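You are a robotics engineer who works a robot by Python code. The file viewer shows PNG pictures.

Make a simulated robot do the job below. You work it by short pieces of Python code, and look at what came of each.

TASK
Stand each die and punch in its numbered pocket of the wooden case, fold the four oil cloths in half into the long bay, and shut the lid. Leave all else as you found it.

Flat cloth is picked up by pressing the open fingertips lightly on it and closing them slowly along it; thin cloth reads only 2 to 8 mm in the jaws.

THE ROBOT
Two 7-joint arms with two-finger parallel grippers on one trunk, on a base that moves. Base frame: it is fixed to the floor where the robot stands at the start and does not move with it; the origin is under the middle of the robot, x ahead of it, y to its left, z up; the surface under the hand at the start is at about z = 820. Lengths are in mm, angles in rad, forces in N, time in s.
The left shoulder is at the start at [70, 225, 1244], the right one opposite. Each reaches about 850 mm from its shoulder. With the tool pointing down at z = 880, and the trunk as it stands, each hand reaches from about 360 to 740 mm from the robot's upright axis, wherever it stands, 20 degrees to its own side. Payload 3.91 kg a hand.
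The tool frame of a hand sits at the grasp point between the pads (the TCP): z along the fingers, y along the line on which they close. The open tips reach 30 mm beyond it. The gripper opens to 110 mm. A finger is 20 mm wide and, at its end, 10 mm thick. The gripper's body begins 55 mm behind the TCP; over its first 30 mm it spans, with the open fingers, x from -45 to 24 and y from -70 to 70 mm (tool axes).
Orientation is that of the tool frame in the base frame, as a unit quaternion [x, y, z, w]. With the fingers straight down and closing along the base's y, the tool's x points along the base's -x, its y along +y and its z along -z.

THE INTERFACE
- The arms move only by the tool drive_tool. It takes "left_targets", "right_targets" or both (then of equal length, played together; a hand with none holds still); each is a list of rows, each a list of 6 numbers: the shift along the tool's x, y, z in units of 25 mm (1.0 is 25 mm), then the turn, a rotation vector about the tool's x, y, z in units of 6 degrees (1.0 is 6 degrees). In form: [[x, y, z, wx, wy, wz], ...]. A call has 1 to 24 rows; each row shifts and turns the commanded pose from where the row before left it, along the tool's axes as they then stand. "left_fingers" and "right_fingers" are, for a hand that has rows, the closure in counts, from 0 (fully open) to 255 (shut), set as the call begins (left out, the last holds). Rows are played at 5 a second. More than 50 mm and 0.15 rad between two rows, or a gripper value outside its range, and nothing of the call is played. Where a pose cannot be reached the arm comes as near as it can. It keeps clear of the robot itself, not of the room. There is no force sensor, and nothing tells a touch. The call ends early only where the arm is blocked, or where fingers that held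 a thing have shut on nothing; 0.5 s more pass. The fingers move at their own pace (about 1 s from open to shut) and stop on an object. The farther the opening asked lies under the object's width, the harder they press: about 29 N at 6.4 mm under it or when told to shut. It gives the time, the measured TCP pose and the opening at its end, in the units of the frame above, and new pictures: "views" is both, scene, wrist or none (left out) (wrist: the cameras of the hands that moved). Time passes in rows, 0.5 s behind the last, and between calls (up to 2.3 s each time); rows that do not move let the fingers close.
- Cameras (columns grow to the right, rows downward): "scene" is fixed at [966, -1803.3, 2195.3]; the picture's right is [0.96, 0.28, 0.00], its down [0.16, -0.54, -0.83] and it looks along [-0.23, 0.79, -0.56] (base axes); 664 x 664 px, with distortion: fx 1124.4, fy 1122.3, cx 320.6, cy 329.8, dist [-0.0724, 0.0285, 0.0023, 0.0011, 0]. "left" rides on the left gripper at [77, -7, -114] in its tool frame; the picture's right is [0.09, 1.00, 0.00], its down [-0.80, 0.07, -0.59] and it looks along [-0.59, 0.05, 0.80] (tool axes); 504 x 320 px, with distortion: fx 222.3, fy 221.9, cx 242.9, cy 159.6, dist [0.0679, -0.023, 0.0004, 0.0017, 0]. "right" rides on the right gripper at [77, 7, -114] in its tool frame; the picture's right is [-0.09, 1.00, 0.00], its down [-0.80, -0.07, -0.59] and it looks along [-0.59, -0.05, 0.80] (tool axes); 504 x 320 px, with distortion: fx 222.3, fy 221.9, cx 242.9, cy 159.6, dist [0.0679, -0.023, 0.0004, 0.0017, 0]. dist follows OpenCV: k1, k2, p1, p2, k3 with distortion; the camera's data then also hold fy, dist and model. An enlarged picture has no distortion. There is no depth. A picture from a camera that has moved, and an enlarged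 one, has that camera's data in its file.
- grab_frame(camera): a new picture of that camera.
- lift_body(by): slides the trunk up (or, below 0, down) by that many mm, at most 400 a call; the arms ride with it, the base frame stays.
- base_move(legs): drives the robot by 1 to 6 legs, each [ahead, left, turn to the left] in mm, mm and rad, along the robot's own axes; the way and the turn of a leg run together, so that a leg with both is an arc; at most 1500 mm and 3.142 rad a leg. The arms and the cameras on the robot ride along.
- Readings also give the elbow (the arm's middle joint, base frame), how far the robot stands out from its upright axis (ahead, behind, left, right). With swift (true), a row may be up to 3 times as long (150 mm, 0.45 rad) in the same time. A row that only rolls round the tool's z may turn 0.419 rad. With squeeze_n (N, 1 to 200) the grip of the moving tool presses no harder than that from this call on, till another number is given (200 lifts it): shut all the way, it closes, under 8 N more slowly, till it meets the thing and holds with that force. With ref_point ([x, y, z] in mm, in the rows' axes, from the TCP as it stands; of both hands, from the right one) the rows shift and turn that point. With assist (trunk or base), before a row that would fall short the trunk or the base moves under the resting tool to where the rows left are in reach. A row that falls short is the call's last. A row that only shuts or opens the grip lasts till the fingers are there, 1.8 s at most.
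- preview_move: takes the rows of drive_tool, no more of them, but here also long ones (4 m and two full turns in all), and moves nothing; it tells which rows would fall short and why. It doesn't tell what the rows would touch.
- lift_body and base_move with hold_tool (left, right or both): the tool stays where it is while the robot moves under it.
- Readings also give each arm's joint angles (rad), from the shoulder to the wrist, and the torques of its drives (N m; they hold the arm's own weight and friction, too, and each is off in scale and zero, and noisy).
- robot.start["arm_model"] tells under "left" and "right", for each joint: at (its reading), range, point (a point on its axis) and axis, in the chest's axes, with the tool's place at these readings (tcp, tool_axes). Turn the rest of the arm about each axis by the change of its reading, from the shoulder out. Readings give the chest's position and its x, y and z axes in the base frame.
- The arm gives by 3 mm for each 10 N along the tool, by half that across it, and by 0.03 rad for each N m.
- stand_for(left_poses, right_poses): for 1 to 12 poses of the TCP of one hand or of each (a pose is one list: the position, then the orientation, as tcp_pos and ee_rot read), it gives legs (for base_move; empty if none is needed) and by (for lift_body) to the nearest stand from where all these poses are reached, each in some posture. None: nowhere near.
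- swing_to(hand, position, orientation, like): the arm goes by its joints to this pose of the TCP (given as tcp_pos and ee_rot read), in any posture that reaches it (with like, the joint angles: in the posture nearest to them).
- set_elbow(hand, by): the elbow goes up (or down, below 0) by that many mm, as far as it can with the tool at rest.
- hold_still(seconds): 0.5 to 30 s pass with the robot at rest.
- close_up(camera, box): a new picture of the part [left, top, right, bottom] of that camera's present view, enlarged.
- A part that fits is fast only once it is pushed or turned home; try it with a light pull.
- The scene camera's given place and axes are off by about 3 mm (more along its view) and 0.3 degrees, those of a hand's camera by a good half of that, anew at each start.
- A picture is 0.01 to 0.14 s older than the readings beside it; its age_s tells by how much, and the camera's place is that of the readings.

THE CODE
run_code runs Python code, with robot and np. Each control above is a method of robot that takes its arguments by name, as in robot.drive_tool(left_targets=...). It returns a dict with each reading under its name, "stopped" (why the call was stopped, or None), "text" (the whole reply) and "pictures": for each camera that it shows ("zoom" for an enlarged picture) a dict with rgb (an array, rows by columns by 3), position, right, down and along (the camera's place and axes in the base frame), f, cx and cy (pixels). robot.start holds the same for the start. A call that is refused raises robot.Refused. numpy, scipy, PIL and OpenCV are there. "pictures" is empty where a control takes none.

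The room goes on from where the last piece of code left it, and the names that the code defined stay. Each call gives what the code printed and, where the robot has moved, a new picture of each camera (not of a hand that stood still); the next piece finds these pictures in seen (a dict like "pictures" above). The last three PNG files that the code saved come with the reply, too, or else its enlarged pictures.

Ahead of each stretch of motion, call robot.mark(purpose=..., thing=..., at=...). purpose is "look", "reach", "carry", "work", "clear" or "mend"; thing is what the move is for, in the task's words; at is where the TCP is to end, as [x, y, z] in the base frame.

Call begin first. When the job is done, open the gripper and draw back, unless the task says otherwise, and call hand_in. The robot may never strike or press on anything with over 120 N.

Request:
begin()

```text
The code runs in /workdir/runs/start0.
clock: 0.0
left_tcp_pos: [443.2, -30.0, 1238.0]
left_ee_rot: [-0.001, 1.0, 0.001, -0.001]
left_grip_width: 110.0
left_joint angles: [2.84, -0.084, -2.403, 1.607, -0.431, 1.223, -2.819]
left_joint torques: [12.44, 8.37, 0.74, -6.84, 0.06, -0.01, -0.02]
left_elbow: [173.0, 187.0, 1524.0]
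right_tcp_pos: [329.8, -297.8, 1152.9]
right_ee_rot: [-0.001, 1.0, 0.001, 0.0]
right_grip_width: 110.0
right_joint angles: [0.122, 2.318, 0.276, 2.34, -1.222, 0.778, 2.543]
right_joint torques: [6.79, 6.71, 4.51, -5.21, 0.02, -0.14, 0.02]
right_elbow: [64.0, -441.0, 1453.0]
trunk travel left (down, up): [-739.0, 201.0]
robot x, y, heading: [1.9, -2.7, -0.002]
stands out: [490.0, 260.0, 280.0, 520.0]
chest position: [3.4, -2.0, 1243.8]
chest axes: [[1.0, 0.0, -0.0028], [0.0, 1.0, 0.0016], [0.0028, -0.0016, 1.0]]
at 0 s; pictures: scene, right, left
```

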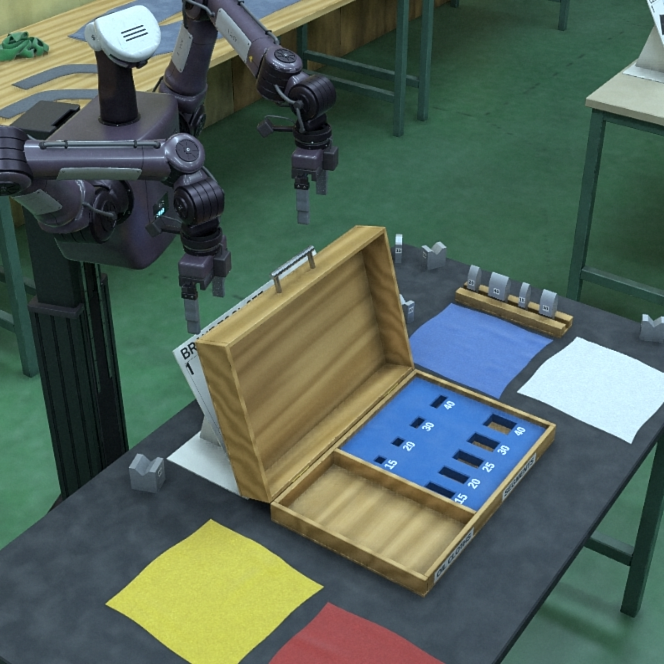

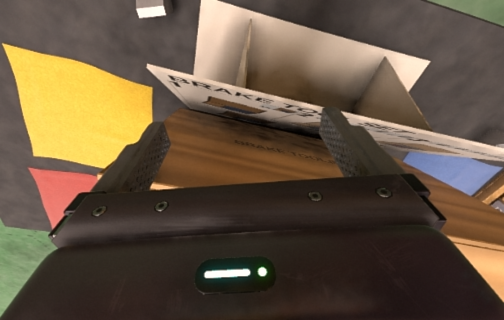

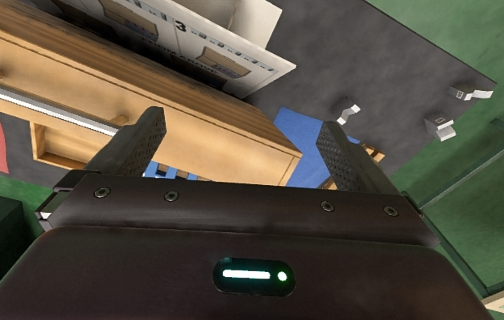

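```python
import json
print(robot.start.keys())
for k,v in robot.start.items():
    if k!='pictures': print(k, v)
for c,p in robot.start['pictures'].items():
    print(c, {k:(v if k!='rgb' else v.shape) for k,v in p.items()})
from PIL import Image
def z(cam,box,name=None):
    r=robot.close_up(camera=cam,box=box)
    p=r['pictures']['zoom']
    if name: Image.fromarray(p['rgb']).save(name)
    return p
p=z('scene',[380,210,664,420],'a.png'); print({k:(v if k!='rgb' else v.shape) for k,v in p.items()})
z('scene',[320,360,570,610],'b.png')
z('scene',[100,300,300,520],'c.png')
```

```text
dict_keys(['stopped', 'text', 'clock', 'left_tcp_pos', 'left_ee_rot', 'left_grip_width', 'left_joint angles', 'left_joint torques', 'left_elbow', 'right_tcp_pos', 'right_ee_rot', 'right_grip_width', 'right_joint angles', 'right_joint torques', 'right_elbow', 'trunk travel left (down, up)', 'robot x, y, heading', 'stands out', 'chest position', 'chest axes', 'pictures', 'arm_model'])
stopped None
text clock: 0.0
left_tcp_pos: [443.2, -30.0, 1238.0]
left_ee_rot: [-0.001, 1.0, 0.001, -0.001]
left_grip_width: 110.0
left_joint angles: [2.84, -0.084, -2.403, 1.607, -0.431, 1.223, -2.819]
left_joint torques: [12.44, 8.37, 0.74, -6.84, 0.06, -0.01, -0.02]
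left_elbow: [173.0, 187.0, 1524.0]
right_tcp_pos: [329.8, -297.8, 1152.9]
right_ee_rot: [-0.001, 1.0, 0.001, 0.0]
right_grip_width: 110.0
right_joint angles: [0.122, 2.318, 0.276, 2.34, -1.222, 0.778, 2.543]
right_joint torques: [6.79, 6.71, 4.51, -5.21, 0.02, -0.14, 0.02]
right_elbow: [64.0, -441.0, 1453.0]
trunk travel left (down, up): [-739.0, 201.0]
robot x, y, heading: [1.9, -2.7, -0.002]
stands out: [490.0, 260.0, 280.0, 520.0]
chest position: [3.4, -2.0, 1243.8]
chest axes: [[1.0, 0.0, -0.0028], [0.0, 1.0, 0.0016], [0.0028, -0.0016, 1.0]]
clock 0.0
left_tcp_pos [443.2, -30.0, 1238.0]
left_ee_rot [-0.001, 1.0, 0.001, -0.001]
left_grip_width 110.0
left_joint angles [2.84, -0.084, -2.403, 1.607, -0.431, 1.223, -2.819]
left_joint torques [12.44, 8.37, 0.74, -6.84, 0.06, -0.01, -0.02]
left_elbow [173.0, 187.0, 1524.0]
right_tcp_pos [329.8, -297.8, 1152.9]
right_ee_rot [-0.001, 1.0, 0.001, 0.0]
right_grip_width 110.0
right_joint angles [0.122, 2.318, 0.276, 2.34, -1.222, 0.778, 2.543]
right_joint torques [6.79, 6.71, 4.51, -5.21, 0.02, -0.14, 0.02]
right_elbow [64.0, -441.0, 1453.0]
trunk travel left (down, up) [-739.0, 201.0]
robot x, y, heading [1.9, -2.7, -0.002]
stands out [490.0, 260.0, 280.0, 520.0]
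chest position [3.4, -2.0, 1243.8]
chest axes [[1.0, 0.0, -0.0028], [0.0, 1.0, 0.0016], [0.0028, -0.0016, 1.0]]
arm_model {'left': {'at': [2.83913, -0.08325, -2.40349, 1.60745, -0.43162, 1.22313, -2.81871], 'range': [[-1.15192, 2.96706], [-0.40143, 2.56563], [-2.56563, 2.56563], [0.03491, 2.51327], [-1.46608, 1.46608], [-2.00713, 2.00713], [-3.00197, 3.00197]], 'point': [[66.6, 157.0, 0.1], [66.6, 227.0, 0.0], [93.0, 219.7, 85.7], [168.6, 189.1, 280.3], [368.5, -3.3, 212.1], [435.5, -25.6, 186.8], [435.8, -25.7, 131.8]], 'axis': [[0.0, -1.0, 0.0016], [-0.9554, 0.0005, 0.2952], [-0.2942, 0.0816, -0.9523], [0.6611, 0.7369, -0.1411], [-0.3193, 0.106, -0.9417], [0.3164, 0.9486, -0.0004], [-0.0042, 0.0019, 1.0]], 'slides': [False, False, False, False, False, False, False], 'tcp': [436.3, -26.0, -3.1], 'tool_axes': [[-1.0, -0.0009, -0.0042], [-0.0009, 1.0, -0.0019], [0.0042, -0.0019, -1.0]]}, 'right': {'at': [0.1227, 2.3178, 0.27506, 2.33979, -1.22208, 0.77911, 2.54329], 'range': [[-1.15192, 2.96706], [-0.40143, 2.56563], [-2.56563, 2.56563], [0.03491, 2.51327], [-1.46608, 1.46608], [-2.00713, 2.00713], [-3.00197, 3.00197]], 'point': [[66.6, -153.0, 0.6], [66.6, -223.0, 0.7], [58.9, -288.9, 61.5], [59.6, -439.1, 209.7], [278.6, -263.9, 155.1], [322.5, -293.6, 102.0], [322.8, -293.8, 47.0]], 'axis': [[0.0, -1.0, 0.0016], [-0.9921, -0.0002, -0.1252], [-0.0851, -0.7326, 0.6753], [-0.3579, 0.655, 0.6655], [0.5855, -0.3978, 0.7064], [0.5614, 0.8276, 0.0008], [0.0048, -0.0023, -1.0]], 'slides': [False, False, False, False, False, False, False], 'tcp': [323.4, -294.1, -88.0], 'tool_axes': [[-1.0, -0.0022, -0.0047], [-0.0022, 1.0, -0.0023], [0.0048, -0.0023, -1.0]]}}
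scene {'position': array([  966. , -1803.3,  2195.3]), 'right': array([0.961 , 0.2765, 0.    ]), 'down': array([ 0.1557, -0.5412, -0.8264]), 'along': array([-0.2285,  0.7942, -0.5631]), 'f': 1124.4, 'cx': 320.6, 'cy': 329.8, 'fy': 1122.3, 'dist': array([-0.0724,  0.0285,  0.0023,  0.0011,  0.    ]), 'model': 'radial', 'age_s': 0.057, 'rgb': (664, 664, 3)}
right {'position': array([ 253.2, -290.9, 1268. ]), 'right': array([8.530e-02, 9.963e-01, 5.000e-04]), 'down': array([ 0.8014, -0.0688,  0.5941]), 'along': array([ 0.592 , -0.0504, -0.8044]), 'f': 222.3, 'cx': 242.9, 'cy': 159.6, 'fy': 221.9, 'dist': array([ 0.0679, -0.023 ,  0.0004,  0.0017,  0.    ]), 'model': 'radial', 'age_s': 0.052, 'rgb': (320, 504, 3)}
left {'position': array([ 366.5,  -37.6, 1352.5]), 'right': array([-0.0892,  0.996 ,  0.0011]), 'down': array([0.8016, 0.0712, 0.5936]), 'along': array([ 0.5912,  0.0539, -0.8048]), 'f': 222.3, 'cx': 242.9, 'cy': 159.6, 'fy': 221.9, 'dist': array([ 0.0679, -0.023 ,  0.0004,  0.0017,  0.    ]), 'model': 'radial', 'age_s': 0.039, 'rgb': (320, 504, 3)}
{'position': array([  966. , -1803.3,  2195.3]), 'right': array([0.961 , 0.2765, 0.    ]), 'down': array([ 0.1557, -0.5412, -0.8264]), 'along': array([-0.2285,  0.7942, -0.5631]), 'f': 2606.9, 'cx': -137.8, 'cy': 367.3, 'age_s': 0.057, 'rgb': (664, 664, 3)}
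at 0 s; pictures: a.png, b.png, c.png
```

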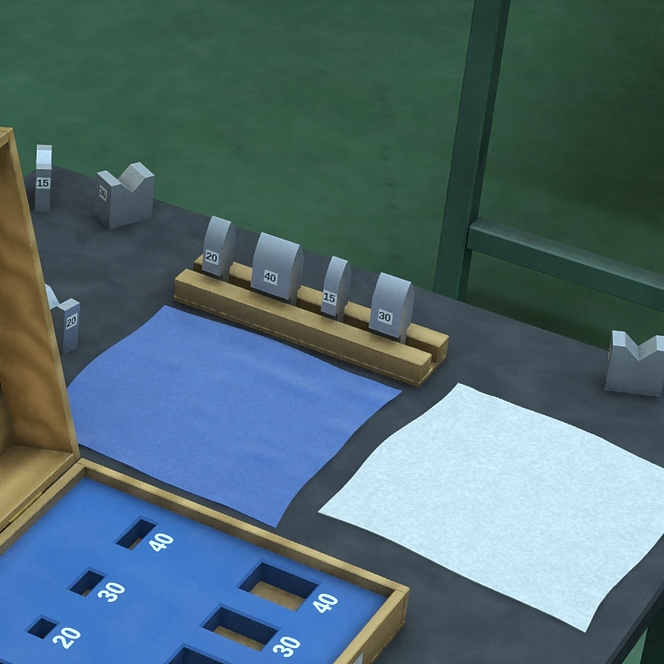

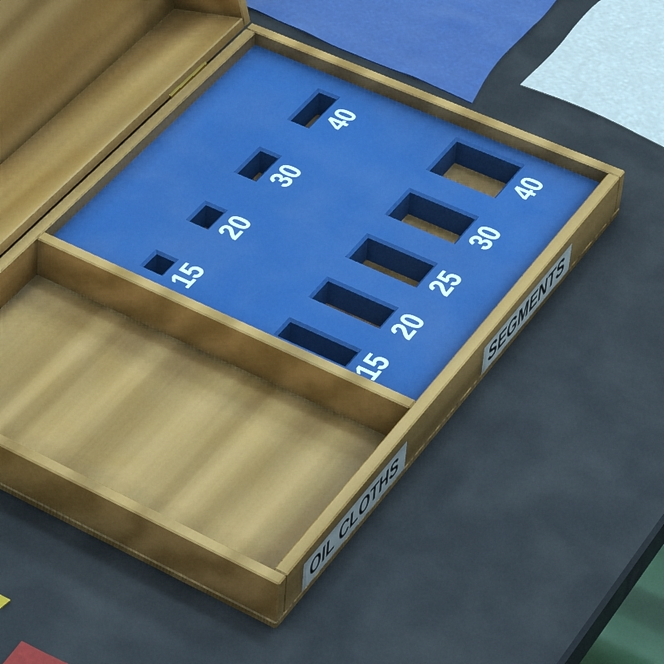

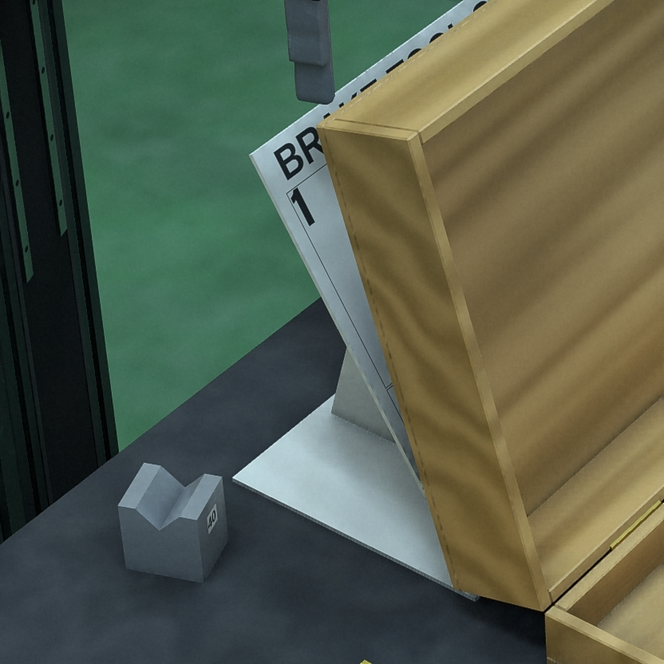

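```python
import cv2
from scipy.spatial.transform import Rotation as R
def ray(p,u,v):
    if 'dist' in p and p.get('dist') is not None:
        K=np.array([[p['f'],0,p['cx']],[0,p.get('fy',p['f']),p['cy']],[0,0,1]])
        xy=cv2.undistortPointsIter(np.array([[[u,v]]],float),K,np.array(p['dist'],float),None,None,(3,100,1e-9))[0,0]
    else:
        xy=[(u-p['cx'])/p['f'],(v-p['cy'])/p['f']]
    d=xy[0]*np.array(p['right'])+xy[1]*np.array(p['down'])+np.array(p['along'])
    return np.array(p['position'],float),d/np.linalg.norm(d)
def onz(p,u,v,zz):
    o,d=ray(p,u,v); return o+d*(zz-o[2])/d[2]
def proj(p,P):
    P=np.atleast_2d(np.array(P,float))-np.array(p['position'])
    x=P@np.array(p['right']);y=P@np.array(p['down']);w=P@np.array(p['along'])
    x=x/w;y=y/w
    if p.get('dist') is not None:
        k1,k2,p1,p2,k3=p['dist'];r2=x*x+y*y;g=1+k1*r2+k2*r2**2+k3*r2**3
        x,y=x*g+2*p1*x*y+p2*(r2+2*x*x),y*g+p1*(r2+2*y*y)+2*p2*x*y
    return np.c_[p['f']*x+p['cx'],p.get('fy',p['f'])*y+p['cy']]
def tri(*obs):
    A=np.zeros((3,3));b=np.zeros(3)
    for p,u,v in obs:
        o,d=ray(p,u,v);M=np.eye(3)-np.outer(d,d);A+=M;b+=M@o
    X=np.linalg.solve(A,b)
    res=[np.linalg.norm(np.cross(X-ray(p,u,v)[0],ray(p,u,v)[1])) for p,u,v in obs]
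    return X,np.round(res,1)
np.set_printoptions(precision=1,suppress=True)
S=robot.start['pictures']['scene']; L0=robot.start['pictures']['left']; R0=robot.start['pictures']['right']
for n,(u,v) in dict(case_fr=(424,596),case_fl=(555,440),case_br=(272,520),y1=(211,520),y2=(323,587),y3=(106,604),r1=(329,603),b1=(451,303),b2=(552,340),b3=(499,398),w1=(578,337),w2=(517,393),w3=(632,443),die40=(147,488),d15=(399,260),d25=(434,267),d20=(406,320),d30=(654,340),rack1=(456,303),rack2=(562,337),
   tab_far1=(402,243),tab_far2=(664,322),tab_front1=(664,430),tab_front2=(500,664),tab_back1=(0,549),tab_back2=(190,403),card1=(166,459),card2=(244,497)).items():
    print(n,onz(S,u,v,820))
z('right',[130,0,504,200],'a.png')
z('left',[0,0,320,200],'b.png')
z('left',[300,40,504,200],'c.png')
```

```text
case_fr [ 779.8 -552.3  820. ]
case_fl [939.7 -98.5 820. ]
case_br [ 489.4 -453.2  820. ]
y1 [ 387.3 -482.9  820. ]
y2 [ 617.6 -578.5  820. ]
y3 [ 292.9 -711.5  820. ]
r1 [ 636.3 -608.9  820. ]
b1 [660.5 321.1 820. ]
b2 [896.4 236.8 820. ]
b3 [817.2   2.3 820. ]
w1 [949.4 264.  820. ]
w2 [849.6  28.7 820. ]
w3 [1082.2  -67.2  820. ]
die40 [ 247.1 -437.9  820. ]
d15 [506.  473.9 820. ]
d25 [592.8 465.3 820. ]
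d20 [577.9 225.3 820. ]
d30 [1109.   298.4  820. ]
rack1 [671.3 324.2 820. ]
rack2 [916.  254.3 820. ]
tab_far1 [495.  555.9 820. ]
tab_far2 [1127.8  376.4  820. ]
tab_front1 [1140.   -10.3  820. ]
tab_front2 [ 919.  -655.3  820. ]
tab_back1 [  67.1 -650.4  820. ]
tab_back2 [ 230.2 -183.5  820. ]
card1 [ 249.5 -354.2  820. ]
card2 [ 423.2 -411.4  820. ]
at 0 s; pictures: a.png, b.png, c.png
```

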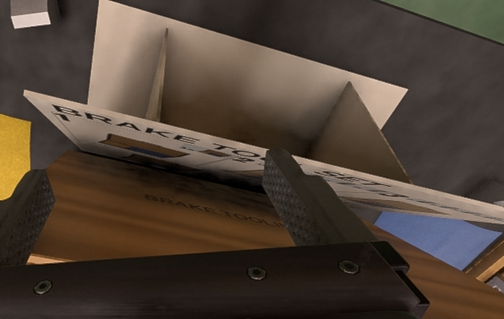

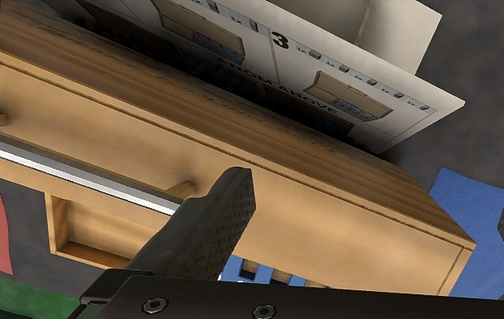

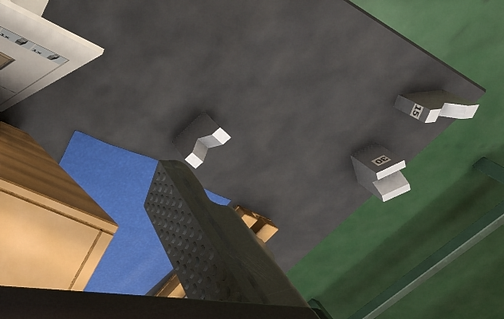

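```python
TH=np.radians(-19.3)
def setth(th):
    global TH,U,V,TF
    TH=th;U=np.array([np.cos(th),np.sin(th),0]);V=np.array([-np.sin(th),np.cos(th),0]);TF=np.c_[U,V,[0,0,1]]
setth(TH)
def W(u,v,zz): return TF@np.array([u,v,zz],float)
def T(P): return TF.T@np.array(P,float)
def ortho(p,zz,u0,u1,v0,v1,s=1.0,name=None,grid=100):
    # image: right = +v, down = +u (as seen from the case's front)
    vs=np.arange(v0,v1,1/s);us=np.arange(u0,u1,1/s)
    VV,UU=np.meshgrid(vs,us)
    P=np.c_[UU.ravel(),VV.ravel(),np.full(UU.size,zz)]@TF.T
    q=proj(p,P).astype(np.float32)
    D=(P-p['position']);w=D@p['along'];rr=np.hypot(D@p['right'],D@p['down'])/np.maximum(w,1e-6)
    q[(w<=0)|(rr>1.7)]=-10
    im=cv2.remap(np.ascontiguousarray(p['rgb']),q[:,0].reshape(UU.shape),q[:,1].reshape(UU.shape),cv2.INTER_CUBIC)
    if grid:
        ov=im.copy()
        for g in np.arange(np.ceil(u0/grid)*grid,u1,grid):
            y=int(round((g-u0)*s));cv2.line(ov,(0,y),(im.shape[1],y),(255,255,0),1)
        for g in np.arange(np.ceil(v0/grid)*grid,v1,grid):
            x=int(round((g-v0)*s));cv2.line(ov,(x,0),(x,im.shape[0]),(255,255,0),1)
        im=cv2.addWeighted(im,0.75,ov,0.25,0)
        for g in np.arange(np.ceil(u0/grid)*grid,u1,grid):
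            cv2.putText(im,'%d'%g,(0,int((g-u0)*s)-2),0,0.35,(255,255,0),1)
        for g in np.arange(np.ceil(v0/grid)*grid,v1,grid):
            cv2.putText(im,'%d'%g,(int((g-v0)*s)+2,10),0,0.35,(255,255,0),1)
    if name: Image.fromarray(im).save(name)
    return im
ortho(S,820,100,1250,-900,850,0.65,'a.png')
ortho(S,0,-1500,1800,-300,3500,0.28,'b.png',grid=250)
z('scene',[440,0,664,664],'c.png')
for n,(u,v) in dict(leg_tab=(630,616),leg_o=(573,300),l2=(399,136),l3=(423,121)).items(): print(n,T(onz(S,u,v,0)))
```

```text
leg_tab [1030.9  646.3    0. ]
leg_o [ 277.2 1931.1    0. ]
l2 [-989.4 2769.2    0. ]
l3 [-987.4 2982.9    0. ]
at 0 s; pictures: a.png, b.png, c.png
```

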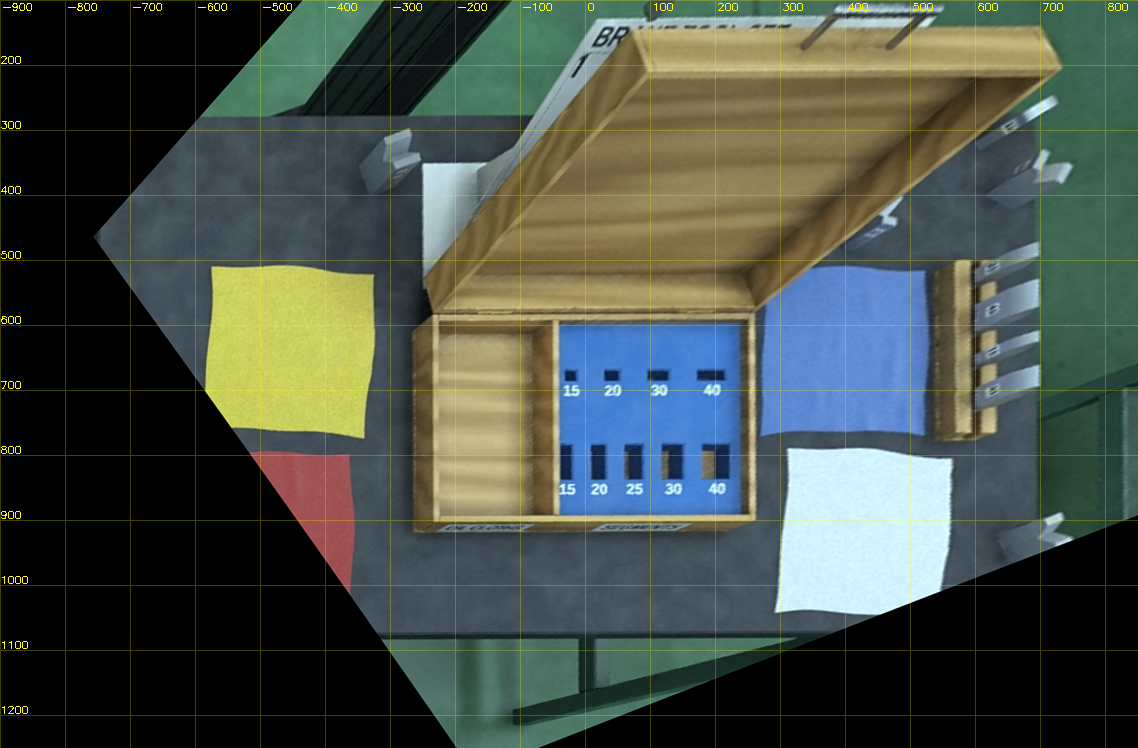

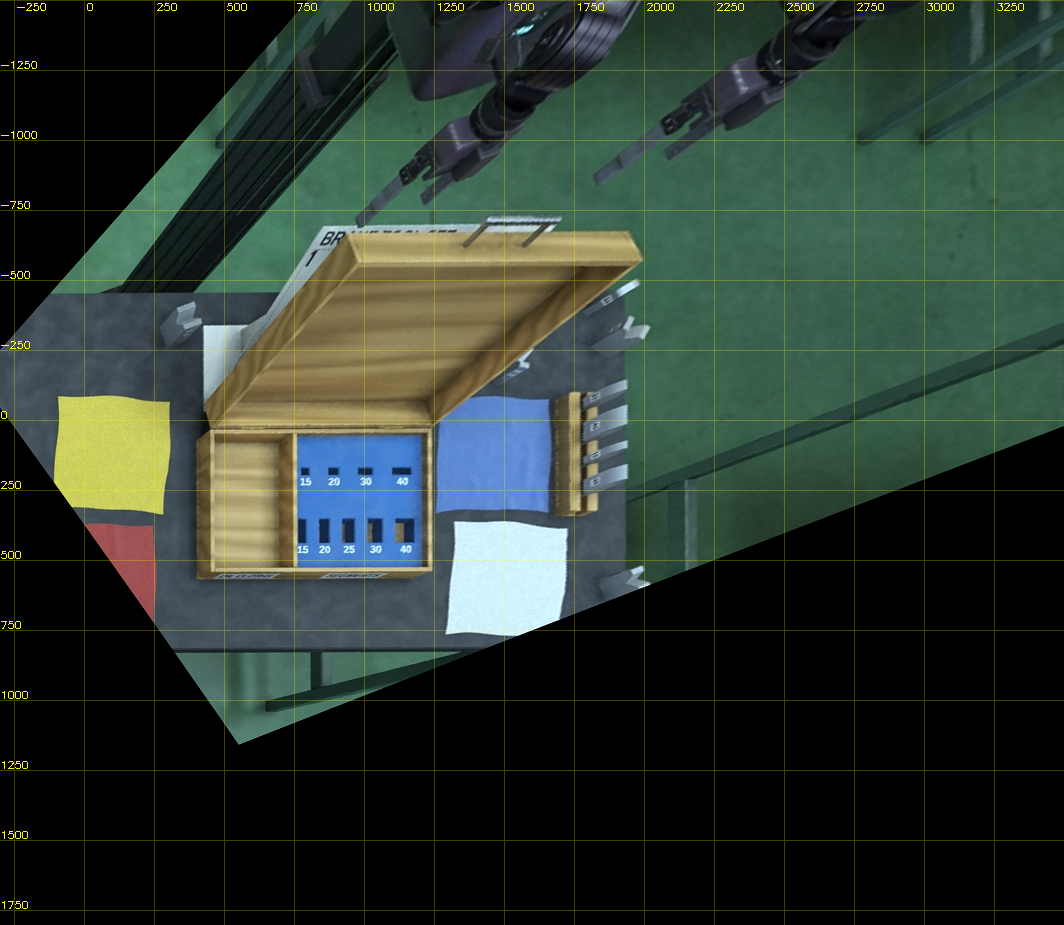

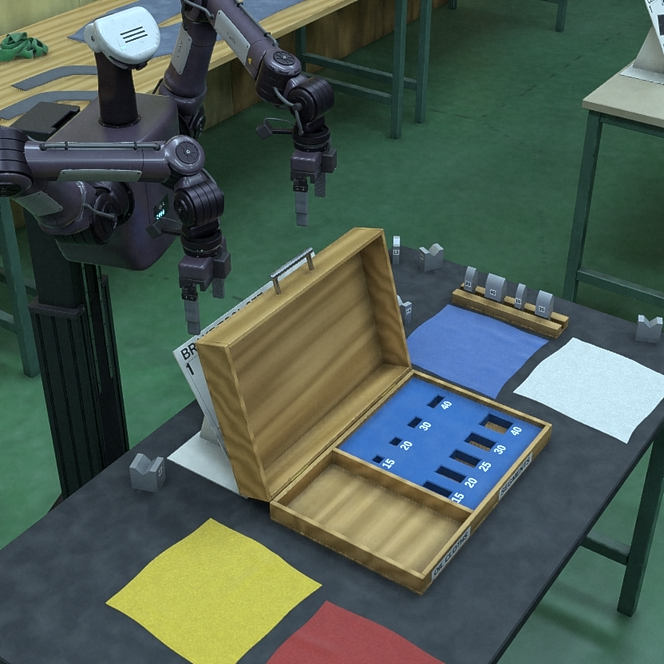

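```python
Z={}
Z['d40']=z('scene',[112,435,182,505],'a.png')
Z['dfar']=z('scene',[370,220,480,330],'b.png')
Z['rack']=z('scene',[450,235,580,365],'c.png')
print(T(onz(S,586,101,820)),T(onz(S,586,101,750)),T(onz(S,586,101,900)))
```

```text
[ 279.  1786.2  820. ] [ 216.4 1947.5  750. ] [ 350.4 1601.9  900. ]
at 0 s; pictures: a.png, b.png, c.png
```

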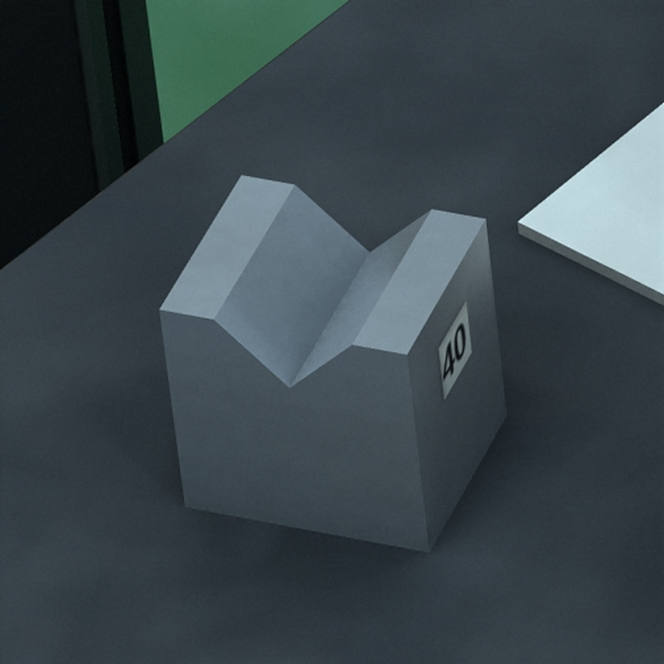

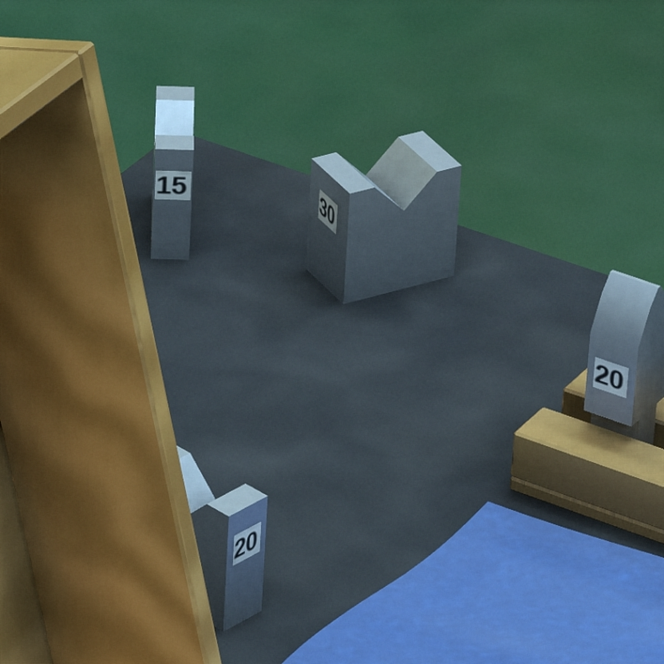

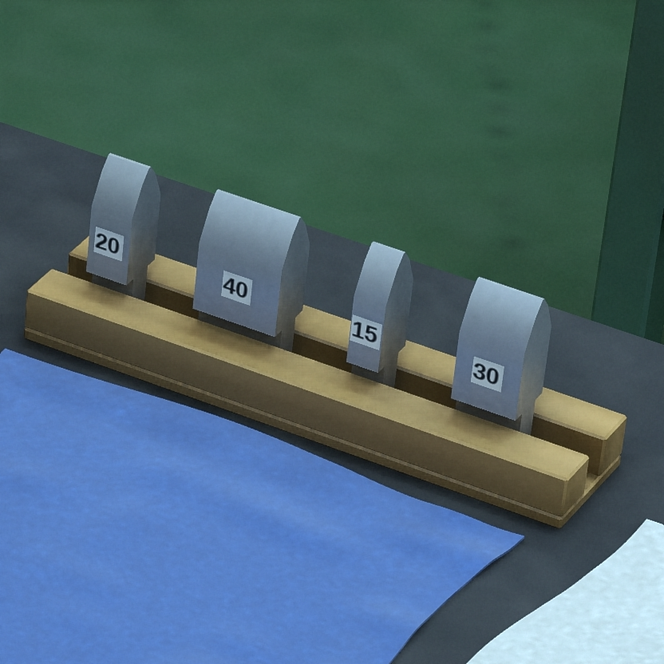

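```python
Z['d30']=z('scene',[604,295,664,355],'a.png')
Z['leg']=z('scene',[484,460,664,640],'b.png')
Z['rob']=z('scene',[0,0,330,540],'c.png')
```

```text
at 0 s; pictures: a.png, b.png, c.png
```

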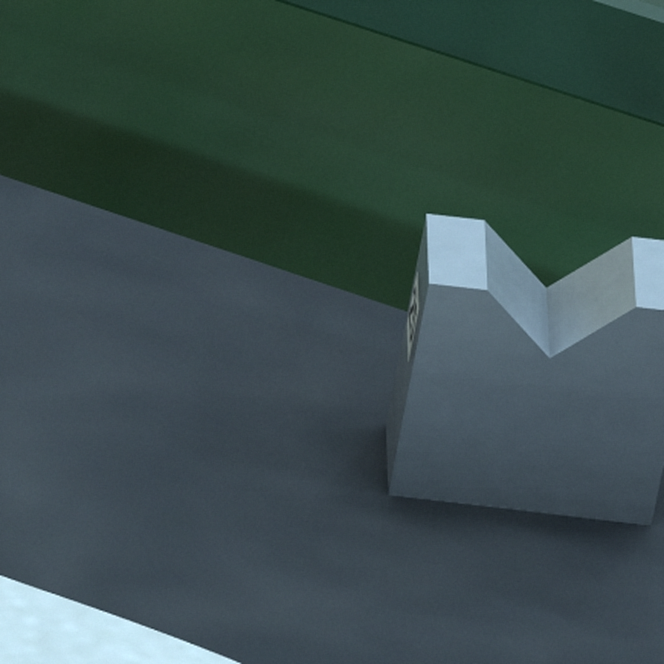

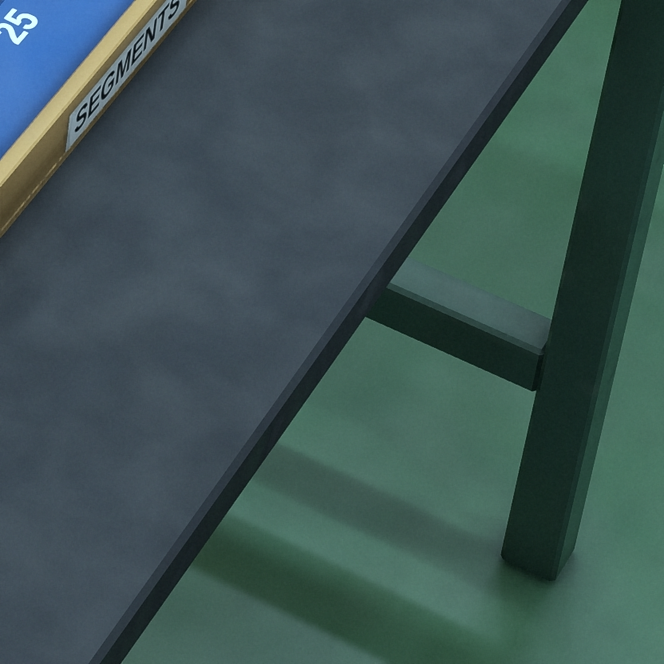

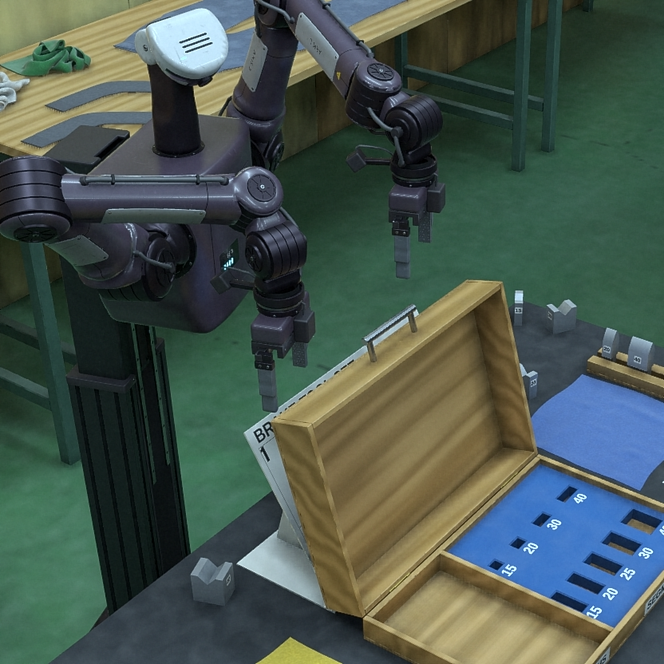

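```python
from scipy.optimize import least_squares
AM=robot.start['arm_model']
def fk(h,q,allp=False):
    m=AM[h];Rm=np.eye(3);t=np.zeros(3);pts=[];axs=[]
    for i in range(7):
        a=np.array(m['axis'][i]);a=a/np.linalg.norm(a);p=np.array(m['point'][i])
        pts.append(Rm@p+t);axs.append(Rm@a)
        Ri=R.from_rotvec(a*(q[i]-m['at'][i])).as_matrix()
        t=t+Rm@(p-Ri@p);Rm=Rm@Ri
    P=Rm@np.array(m['tcp'])+t;Rt=Rm@np.array(m['tool_axes']).T
    return (P,Rt,np.array(pts),np.array(axs)) if allp else (P,Rt)
for h in('left','right'):
    print(h,fk(h,robot.start[h+'_joint angles'])[0]+robot.start['chest position'])
    print(np.round(fk(h,np.zeros(7),True)[2]),np.round(fk(h,np.zeros(7),True)[3],2),fk(h,np.zeros(7))[0])
# die fit: local x along the 50 width, y along thickness
def diepts(x,idx):
    cu,cv,a,Wd,t,H=x[:6]
    loc=np.array([[sx*Wd/2,sy*t/2,sz*H] for sx,sy,sz in idx])
    Rz=R.from_euler('z',a).as_matrix()
    return (loc@Rz.T+[cu,cv,820])@TF.T
def fitdie(p,obs,x0):
    idx=[o[0] for o in obs];uv=np.array([o[1] for o in obs])
    r=least_squares(lambda x:(proj(p,diepts(x,idx))-uv).ravel(),x0)
    return r.x,np.abs(r.fun).max()
x,e=fitdie(Z['d40'],[((-1,-1,1),(160,310)),((-1,1,1),(241,175)),((1,1,1),(486,219)),((1,-1,1),(408,354)),((-1,-1,0),(185,507)),((1,-1,0),(429,552)),((1,1,0),(507,414))],[370,-320,0.3,50,40,50]);print(x,np.degrees(x[2]),e)
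x,e=fitdie(Z['dfar'],[((-1,-1,1),(350,193)),((-1,1,1),(311,158)),((1,1,1),(422,131)),((1,-1,1),(462,166)),((-1,-1,0),(344,303)),((1,-1,0),(454,275)),((-1,1,0),(306,268))],[395,635,1,50,30,50]);print(x,np.degrees(x[2]),e)
x,e=fitdie(Z['dfar'],[((-1,-1,1),(193,150)),((-1,1,1),(154,149)),((1,1,1),(156,86)),((1,-1,1),(195,87)),((-1,-1,0),(189,260)),((-1,1,0),(151,258))],[315,615,2,50,15,50]);print(x,np.degrees(x[2]),e)
x,e=fitdie(Z['d30'],[((-1,-1,1),(428,284)),((-1,1,1),(427,213)),((-1,-1,0),(390,495)),((1,-1,0),(651,524)),((-1,1,0),(386,425))],[940,650,0.3,50,25,50]);print(x,np.degrees(x[2]),e)
x,e=fitdie(Z['dfar'],[((1,-1,1),(230,516)),((1,1,1),(268,496)),((1,-1,0),(224,630)),((1,1,0),(262,610))],[465,400,-0.3,50,20,50]);print(x,np.degrees(x[2]),e)
```

```text
left [ 439.6  -28.4 1241. ]
[[  67.  157.    0.]
 [  67.  227.   -0.]
 [  67.  227.  -90.]
 [  88.  227. -300.]
 [  68.  226. -585.]
 [  69.  226. -660.]
 [  69.  226. -715.]] [[ 0. -1.  0.]
 [ 1.  0.  0.]
 [-0.  0.  1.]
 [ 0. -1.  0.]
 [ 1.  0.  0.]
 [ 0. -1.  0.]
 [-0.  0.  1.]] [  69.   225.6 -850. ]
right [ 327.  -296.1 1155.8]
[[  67. -153.    1.]
 [  67. -223.    1.]
 [  67. -223.  -89.]
 [  87. -224. -299.]
 [  68. -224. -584.]
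 [  68. -224. -659.]
 [  68. -224. -714.]] [[ 0. -1.  0.]
 [-1. -0. -0.]
 [ 0. -0. -1.]
 [-0. -1.  0.]
 [-1.  0. -0.]
 [-0. -1.  0.]
 [ 0. -0. -1.]] [  68.8 -224.4 -849.4]
[ 372.4 -321.6    0.4   50.    40.2   49.7] 20.721323327834668 0.6678103162200841
[398.9 641.9   1.1  50.   30.2  49.8] 60.8014188200219 0.7307338833112453
[313.  623.3   2.1  50.3  15.3  49.9] 121.47286093285513 1.0210866681502466
[939.6 651.5   0.4  50.   25.1  50. ] 23.483008329811614 2.035470947434078
[474.8 402.1  -0.2  19.7  19.7  49.5] -12.712107910907626 0.1884908631690223
at 0 s; pictures: none, as the robot has not moved
```

```python
Z['p1']=z('scene',[440,395,560,515],'a.png')
Z['p2']=z('scene',[350,365,470,485],'b.png')
Z['p3']=z('scene',[385,470,515,600],'c.png')
```

```text
at 0 s; pictures: a.png, b.png, c.png
```

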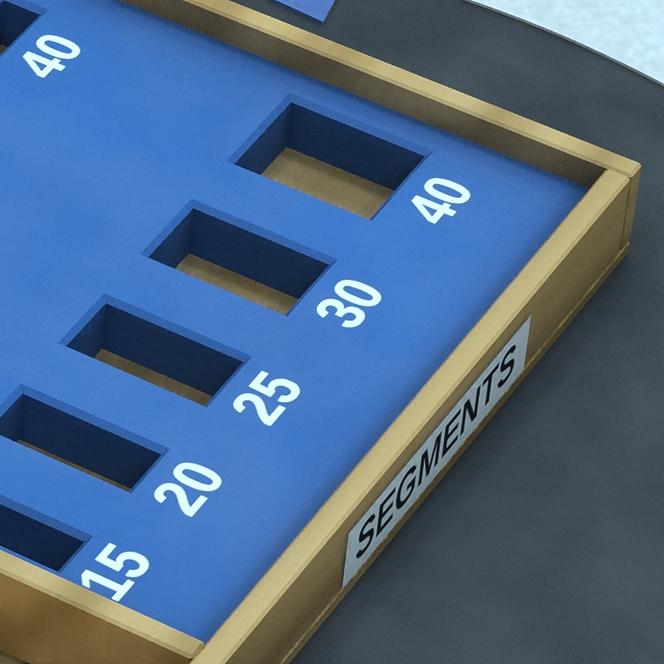

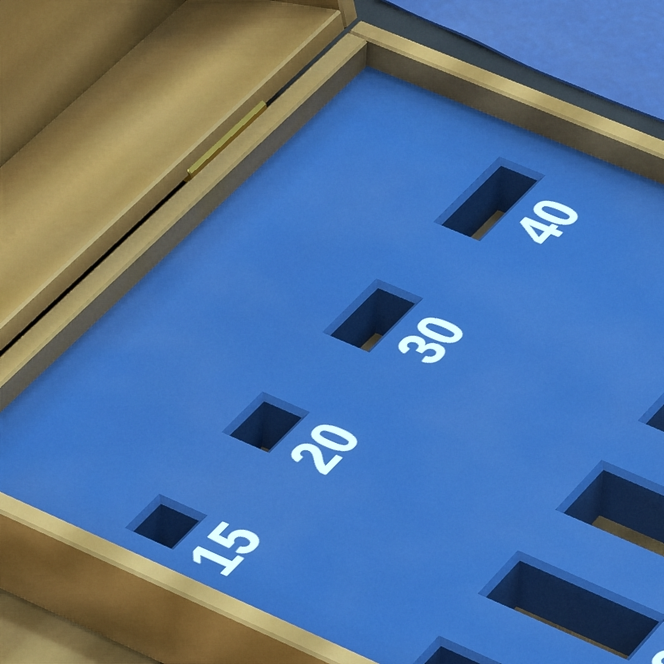

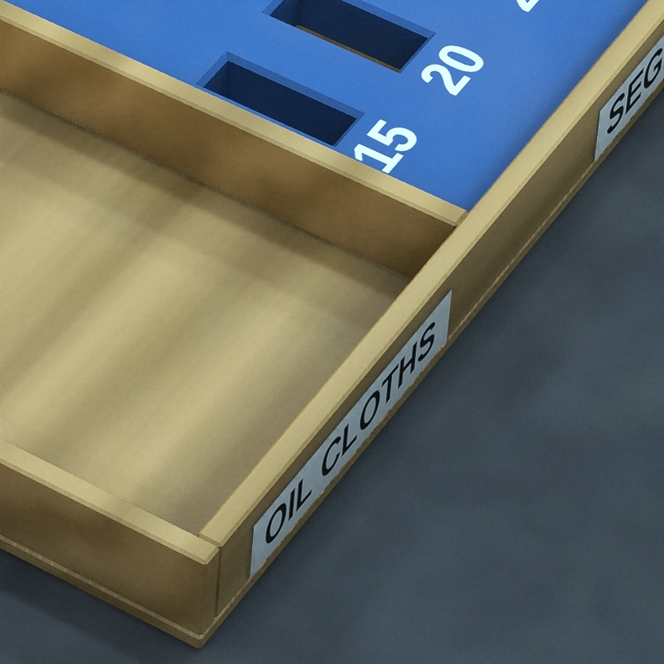

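```python
Z['l1']=z('scene',[160,240,340,420],'a.png')
Z['l2']=z('scene',[215,430,345,560],'b.png')
Z['l3']=z('scene',[260,215,430,385],'c.png')
```

```text
at 0 s; pictures: a.png, b.png, c.png
```

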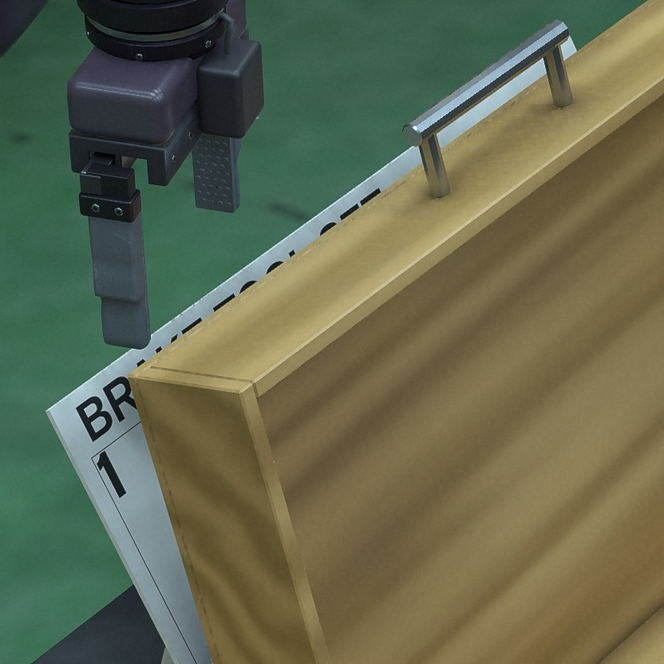

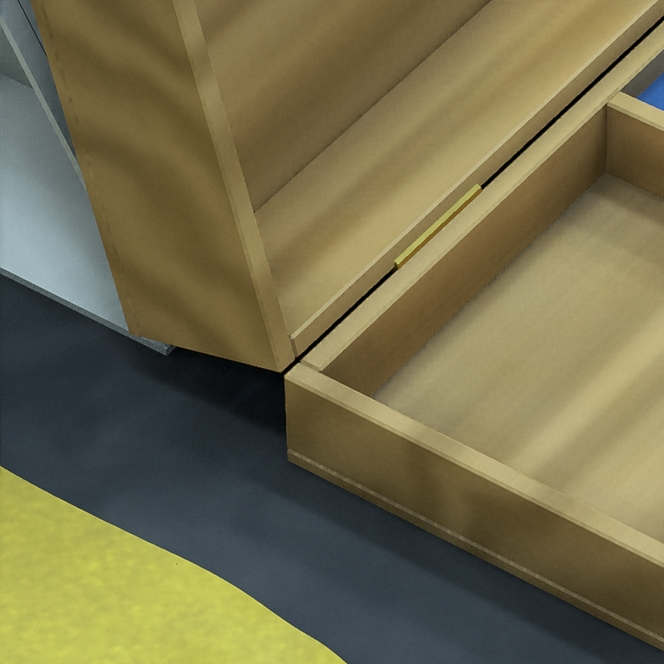

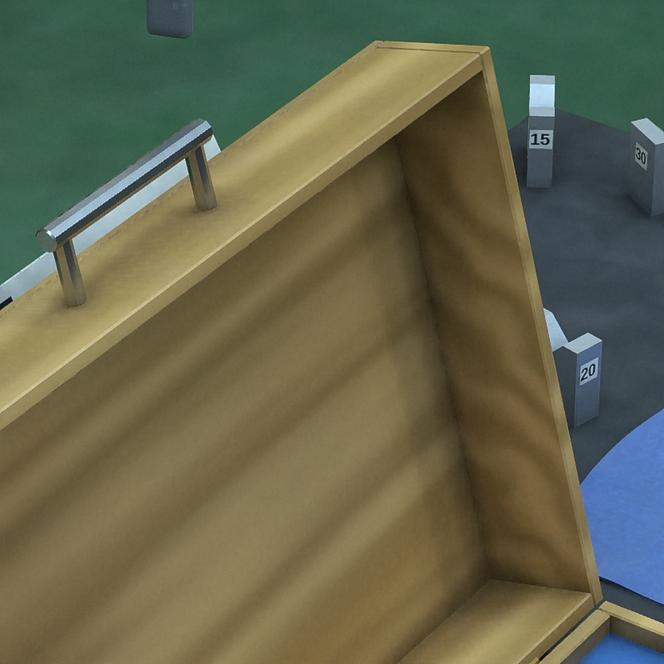

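```python
def onv(p,u,v,vv):
    o,d=ray(p,u,v);o=T(o);d=T(d);return o+d*(vv-o[1])/d[1]
def onu(p,u,v,uu):
    o,d=ray(p,u,v);o=T(o);d=T(d);return o+d*(uu-o[0])/d[0]
def tz(p,u,v,zz): return T(onz(p,u,v,zz))
a=tz(Z['p3'],200,647,820);print('front-left bottom',a, 'top',onv(Z['p3'],212,562,a[1]))
b=tz(Z['l2'],288,461,820);print('back-left bottom',b,'top',onv(Z['l2'],285,374,b[1]))
print('lid top rim',onv(Z['l1'],240,393,b[1]),'lid top back',onv(Z['l1'],129,378,b[1]),'lid bottom rim',onv(Z['l2'],283,372,b[1]),'lid bottom back',onv(Z['l2'],131,335,b[1]))
Hc=onv(Z['l2'],285,374,b[1])[2]
print('front right top',tz(Z['p1'],641,165,Hc),'inner',tz(Z['p1'],607,168,Hc),'back right',tz(Z['p2'],360,21,Hc),'inner',tz(Z['p2'],367,40,Hc))
c=tz(Z['p2'],367,40,Hc);print('insert z',onv(Z['p2'],366,67,c[1]))
print('bay inner',tz(Z['l2'],321,373,Hc),tz(Z['l2'],607,104,Hc),tz(Z['p3'],456,228,Hc),tz(Z['p3'],199,535,Hc))
c=tz(Z['l2'],607,104,Hc);print('bay floor',onv(Z['l2'],607,173,c[1]))
for zz in(848,):
  for n,k,pts in[('d40','p1',[(289,93),(432,153),(372,220),(227,161)]),('d30','p1',[(192,198),(337,260),(290,315),(141,255)]),('d25','p1',[(105,293),(252,356),(208,406),(59,343)]),('d20','p1',[(21,383),(169,449),(131,492)]),('d15','p3',[(228,51),(364,113),(335,146)]),
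    ('p40','p2',[(499,157),(544,176),(479,240),(434,222)]),('p30','p2',[(379,280),(423,299),(369,352),(323,333)]),('p20','p2',[(264,392),(309,412),(268,452),(222,432)]),('p15','p2',[(161,494),(207,515),(172,550),(126,529)])]:
    q=np.array([tz(Z[k],*p_,zz) for p_ in pts]);print(n,q[:,:2].tolist().__repr__()[:0],q[:,:2].ravel(),(q[0]+q[2])[:2]/2)
print('pocket40 inner top',tz(Z['p1'],291,102,846),'bottom',onv(Z['p1'],285,146,tz(Z['p1'],291,102,846)[1]))
# card
print('card top-left',onv(Z['l1'],47,411,-290),onv(Z['l1'],47,411,-250))
print('left cam: lid right top', tri((Z['l3'],378,42),(L0,303,155)) )
```

```text
front-left bottom [ 919.7 -265.3  820. ] top [ 921.7 -265.3  859.8]
back-left bottom [ 611.4 -267.7  820. ] top [ 611.4 -267.7  860.3]
lid top rim [ 528.2 -267.7 1157. ] lid top back [ 463.  -267.7 1138.7] lid bottom rim [ 610.6 -267.7  860.8] lid bottom back [ 543.8 -267.7  842. ]
front right top [918.9 212.5 860.3] inner [910.2 204.3 860.3] back right [609.6 211.5 860.3] inner [617.7 203.  860.3]
insert z [617.9 203.  848.2]
bay inner [ 621.  -260.2  860.3] [620.3 -89.5 860.3] [911.5 -89.3 860.3] [ 912.7 -258.3  860.3]
bay floor [620.6 -89.5 827.8]
d40  [795.8 192.4 851.8 191.4 851.8 147.1 796.2 146.6] [823.8 169.8]
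d30  [796.1 122.  852.  121.4 852.5  87.  796.7  85.5] [824.3 104.5]
d25  [796.6  61.1 852.1  61.3 852.3  30.9 796.8  30. ] [824.4  46. ]
d20  [796.6   5.3 852.1   5.  852.2 -20.2] [824.4  -7.4]
d15  [797.4 -45.4 852.3 -45.6 852.4 -65.9] [824.9 -55.6]
p40  [684.4 184.7 703.  184.4 702.8 139.4 684.7 139.1] [693.6 162.1]
p30  [685.9 100.1 703.7  99.9 703.5  64.4 685.3  64.1] [694.7  82.2]
p20  [685.6  25.6 703.6  25.4 703.3  -0.2 685.2  -0.4] [694.5  12.7]
p15  [685.8 -39.  704.  -39.1 704.  -60.5 686.  -60.4] [694.9 -49.7]
pocket40 inner top [797.7 190.7 846. ] bottom [797.2 190.7 826.1]
card top-left [ 432.4 -290.  1120.9] [ 393.  -250.  1081.6]
left cam: lid right top (array([ 507.4,   44.2, 1142.8]), array([0.4, 0.4]))
at 0 s; pictures: none, as the robot has not moved
```

```python
p=Z['rack']
a=tz(p,561,528,820);b=tz(p,24,339,820);c=tz(p,620,464,820);print('rack',a,b,c)
t=onv(p,568,479,a[1]);print('top',t)
zr=t[2]
print('near rail',tz(p,588,455,zr),tz(p,50,269,zr),'far rail',tz(p,608,438,zr),tz(p,627,416,zr))
vc=(tz(p,588,455,zr)[1]+tz(p,608,438,zr)[1])/2;print('vc',vc)
for n,l,r in[('20',(110,153),(150,167)),('40',(218,189),(301,217)),('15',(373,241),(405,251)),('30',(479,277),(543,298))]:
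    print(n,onv(p,*l,vc),onv(p,*r,vc))
uu=onv(p,543,298,vc)[0]
print('30 end face',[onu(p,*q,uu) for q in[(543,298),(527,341),(551,316),(516,419),(542,392),(521,431),(531,432)]])
p=Z['rob']
print('trunk bottom front corner', [(yy,(lambda o,d:o+d*(yy-o[1])/d[1])(*ray(p,208,332))) for yy in(-100,-130,-150)])
print('trunk bottom back corner', [(yy,(lambda o,d:o+d*(yy-o[1])/d[1])(*ray(p,108,318))) for yy in(-100,-130,-150)])
print('col', [(yy,(lambda o,d:o+d*(yy-o[1])/d[1])(*ray(p,*q))) for q in[(70,385),(130,390),(112,610),(160,560)] for yy in(-80,)])
print('col left', [(yy,(lambda o,d:o+d*(yy-o[1])/d[1])(*ray(p,*q))) for q in[(189,545)] for yy in(80,)])
z('scene',[20,420,140,540],'a.png')
z('right',[100,0,220,60],'b.png')
z('left',[420,60,504,160],'c.png')
```

```text
rack [779.5 535.4 820. ] [520.3 532.7 820. ] [779.2 594.5 820. ]
top [779.4 535.4 845.1]
near rail [778.5 556.9 845.1] [519.1 554.7 845.1] far rail [779.9 573.8 845.1] [779.2 594.1 845.1]
vc 565.348438976521
20 [538.3 565.3 906.6] [558.2 565.3 906.4]
40 [591.6 565.3 906.9] [631.8 565.3 907. ]
15 [666.2 565.3 907.2] [681.3 565.3 907.6]
30 [716.  565.3 907.1] [745.6 565.3 907.4]
30 end face [array([745.6, 565.3, 907.4]), array([745.6, 554.2, 891.7]), array([745.6, 577.2, 892.2]), array([745.6, 554. , 852.3]), array([745.6, 579.3, 852.5]), array([745.6, 561.5, 842.1]), array([745.6, 573.1, 835.3])]
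trunk bottom front corner [(-100, array([ 116.5, -100. , 1064.8])), (-130, array([ 131.4, -130. , 1084.7])), (-150, array([ 141.4, -150. , 1098. ]))]
trunk bottom back corner [(-100, array([ -60.2, -100. , 1062. ])), (-130, array([ -42.2, -130. , 1081.9])), (-150, array([ -30.1, -150. , 1095.2]))]
col [(-80, array([-166.1,  -80. ,  899.2])), (-80, array([-50.9, -80. , 909.9])), (-80, array([-160.2,  -80. ,  376.9])), (-80, array([-40. , -80. , 532.8]))]
col left [(80, array([-63.6,  80. , 434.3]))]
at 0 s; pictures: a.png, b.png, c.png
```

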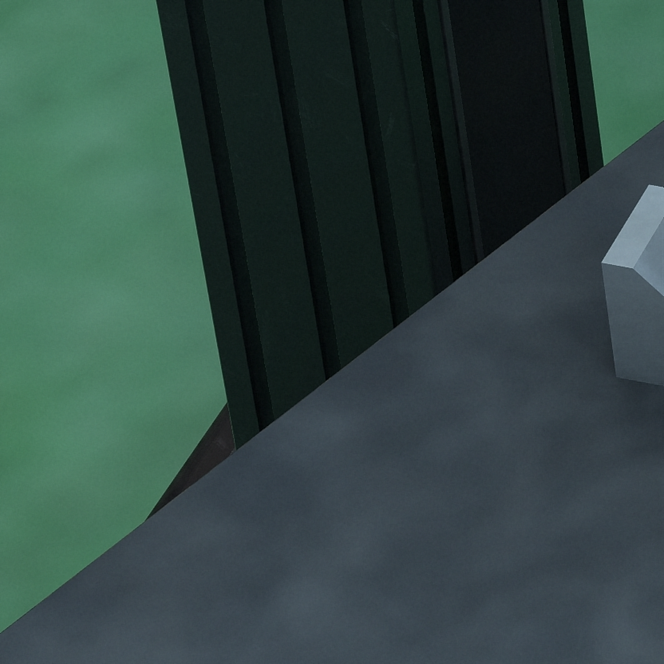

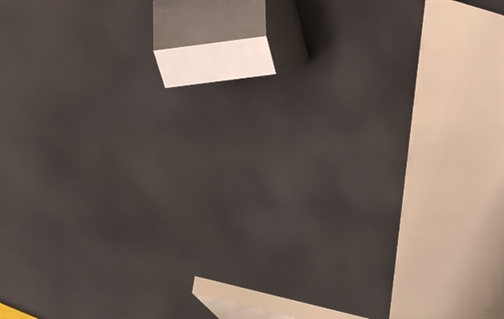

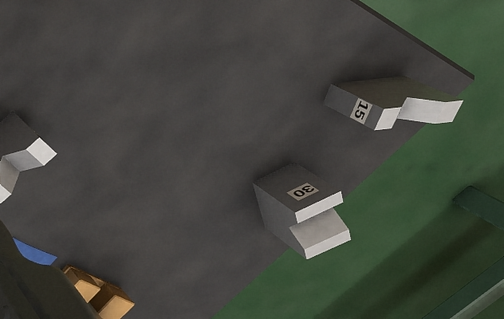

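```python
zr_=z('right',[100,0,220,76]); Image.fromarray(zr_['rgb']).save('b.png')
zl_=z('left',[420,60,504,160])
print('die40 top corners by right cam',[tz(zr_,*q,870) for q in[]])
X,e=tri((Z['l1'],47,411),(R0,147,64));print('card corner',T(X),e)
def dietop(x,zz=1): return diepts(x,[(-1,-1,zz),(1,-1,zz),(1,1,zz),(-1,1,zz)])
D={40:[372.4,-321.6,np.radians(20.7),50,40,50],30:[398.9,641.9,np.radians(60.8),50,30,50],15:[313,623.3,np.radians(121.5),50,15,50],25:[939.6,651.5,np.radians(23.5),50,25,50],20:[460,405.4,np.radians(-12.7),50,20,50]}
def overlay(p,polys,name,col=(255,0,0),closed=True,im=None):
    im=np.ascontiguousarray(p['rgb']).copy() if im is None else im
    for P in polys:
        q=proj(p,P);cv2.polylines(im,[np.round(q*16).astype(np.int32)],closed,col,1,cv2.LINE_AA,4)
    if name: Image.fromarray(im).save(name)
    return im
overlay(zr_,[dietop(D[40]),dietop(D[40],0)],'b.png')
overlay(zl_,[dietop(D[k],s) for k in(15,30,20) for s in(0,1)],'c.png')

# ---------- kinematics in the table frame
def toolR(xdir_deg,tilt=0):
    # tool pointing down, tool x (camera side) along xdir in table frame; tilt>0 leans the wrist toward the camera side
    a=np.radians(xdir_deg);x=np.array([np.cos(a),np.sin(a),0]);zz=np.array([0,0,-1.]);M=np.c_[x,np.cross(zz,x),zz]
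    return M@R.from_euler('y',-tilt,degrees=True).as_matrix()
def ik(h,P,Rt,q0,w=0.0,margin=0.05):
    rg=np.array(AM[h]['range']);lo=rg[:,0]+margin;hi=rg[:,1]-margin;q0=np.clip(q0,lo+1e-4,hi-1e-4)
    def f(q):
        p,r=fk(h,q);return np.r_[p-P,300*R.from_matrix(r.T@Rt).as_rotvec(),w*(q-q0)]
    s=least_squares(f,q0,bounds=(lo,hi),max_nfev=60);return s.x,np.linalg.norm(s.fun[:6])
def tochest(stand,P,Rt):
    u,v,ph,zz=stand;M=R.from_euler('z',ph,degrees=True).as_matrix();return M.T@(np.array(P,float)-[u,v,zz]),M.T@Rt
rng=np.random.default_rng(0)
def reach(h,stand,P,Rt,q0,n=0):
    p,r=tochest(stand,P,Rt);q,e=ik(h,p,r,np.array(q0),1.0)
    for i in range(n):
        if e<1.5:break
        rg=np.array(AM[h]['range']);q2,e2=ik(h,p,r,rng.uniform(rg[:,0],rg[:,1]),0.1)
        if e2<e:q,e=q2,e2
    M=R.from_euler('z',stand[2],degrees=True).as_matrix();el=M@fk(h,q,True)[2][3]+[stand[0],stand[1],stand[3]]
    return q,e,el
qr=robot.start['right_joint angles'];ql=robot.start['left_joint angles']
def show(n,q,e,el): print(n,' '.join('%.2f'%x for x in q),'err %.1f'%e,'elbow',np.round(el))
show('40',*reach('right',(0,0,19.3,1244),(372,-322,876),toolR(200.7),qr,5))
print(toolR(0,20))
```

```text
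die40 top corners by right cam []
card corner [ 395.9 -251.9 1083.9] [0.7 0.7]
40 -0.17 2.11 -0.71 2.24 -0.56 -0.02 2.04 err 0.0 elbow [ 261. -425. 1383.]
[[ 0.9  0.  -0.3]
 [ 0.  -1.   0. ]
 [-0.3  0.  -0.9]]
at 0 s; pictures: b.png, c.png
```

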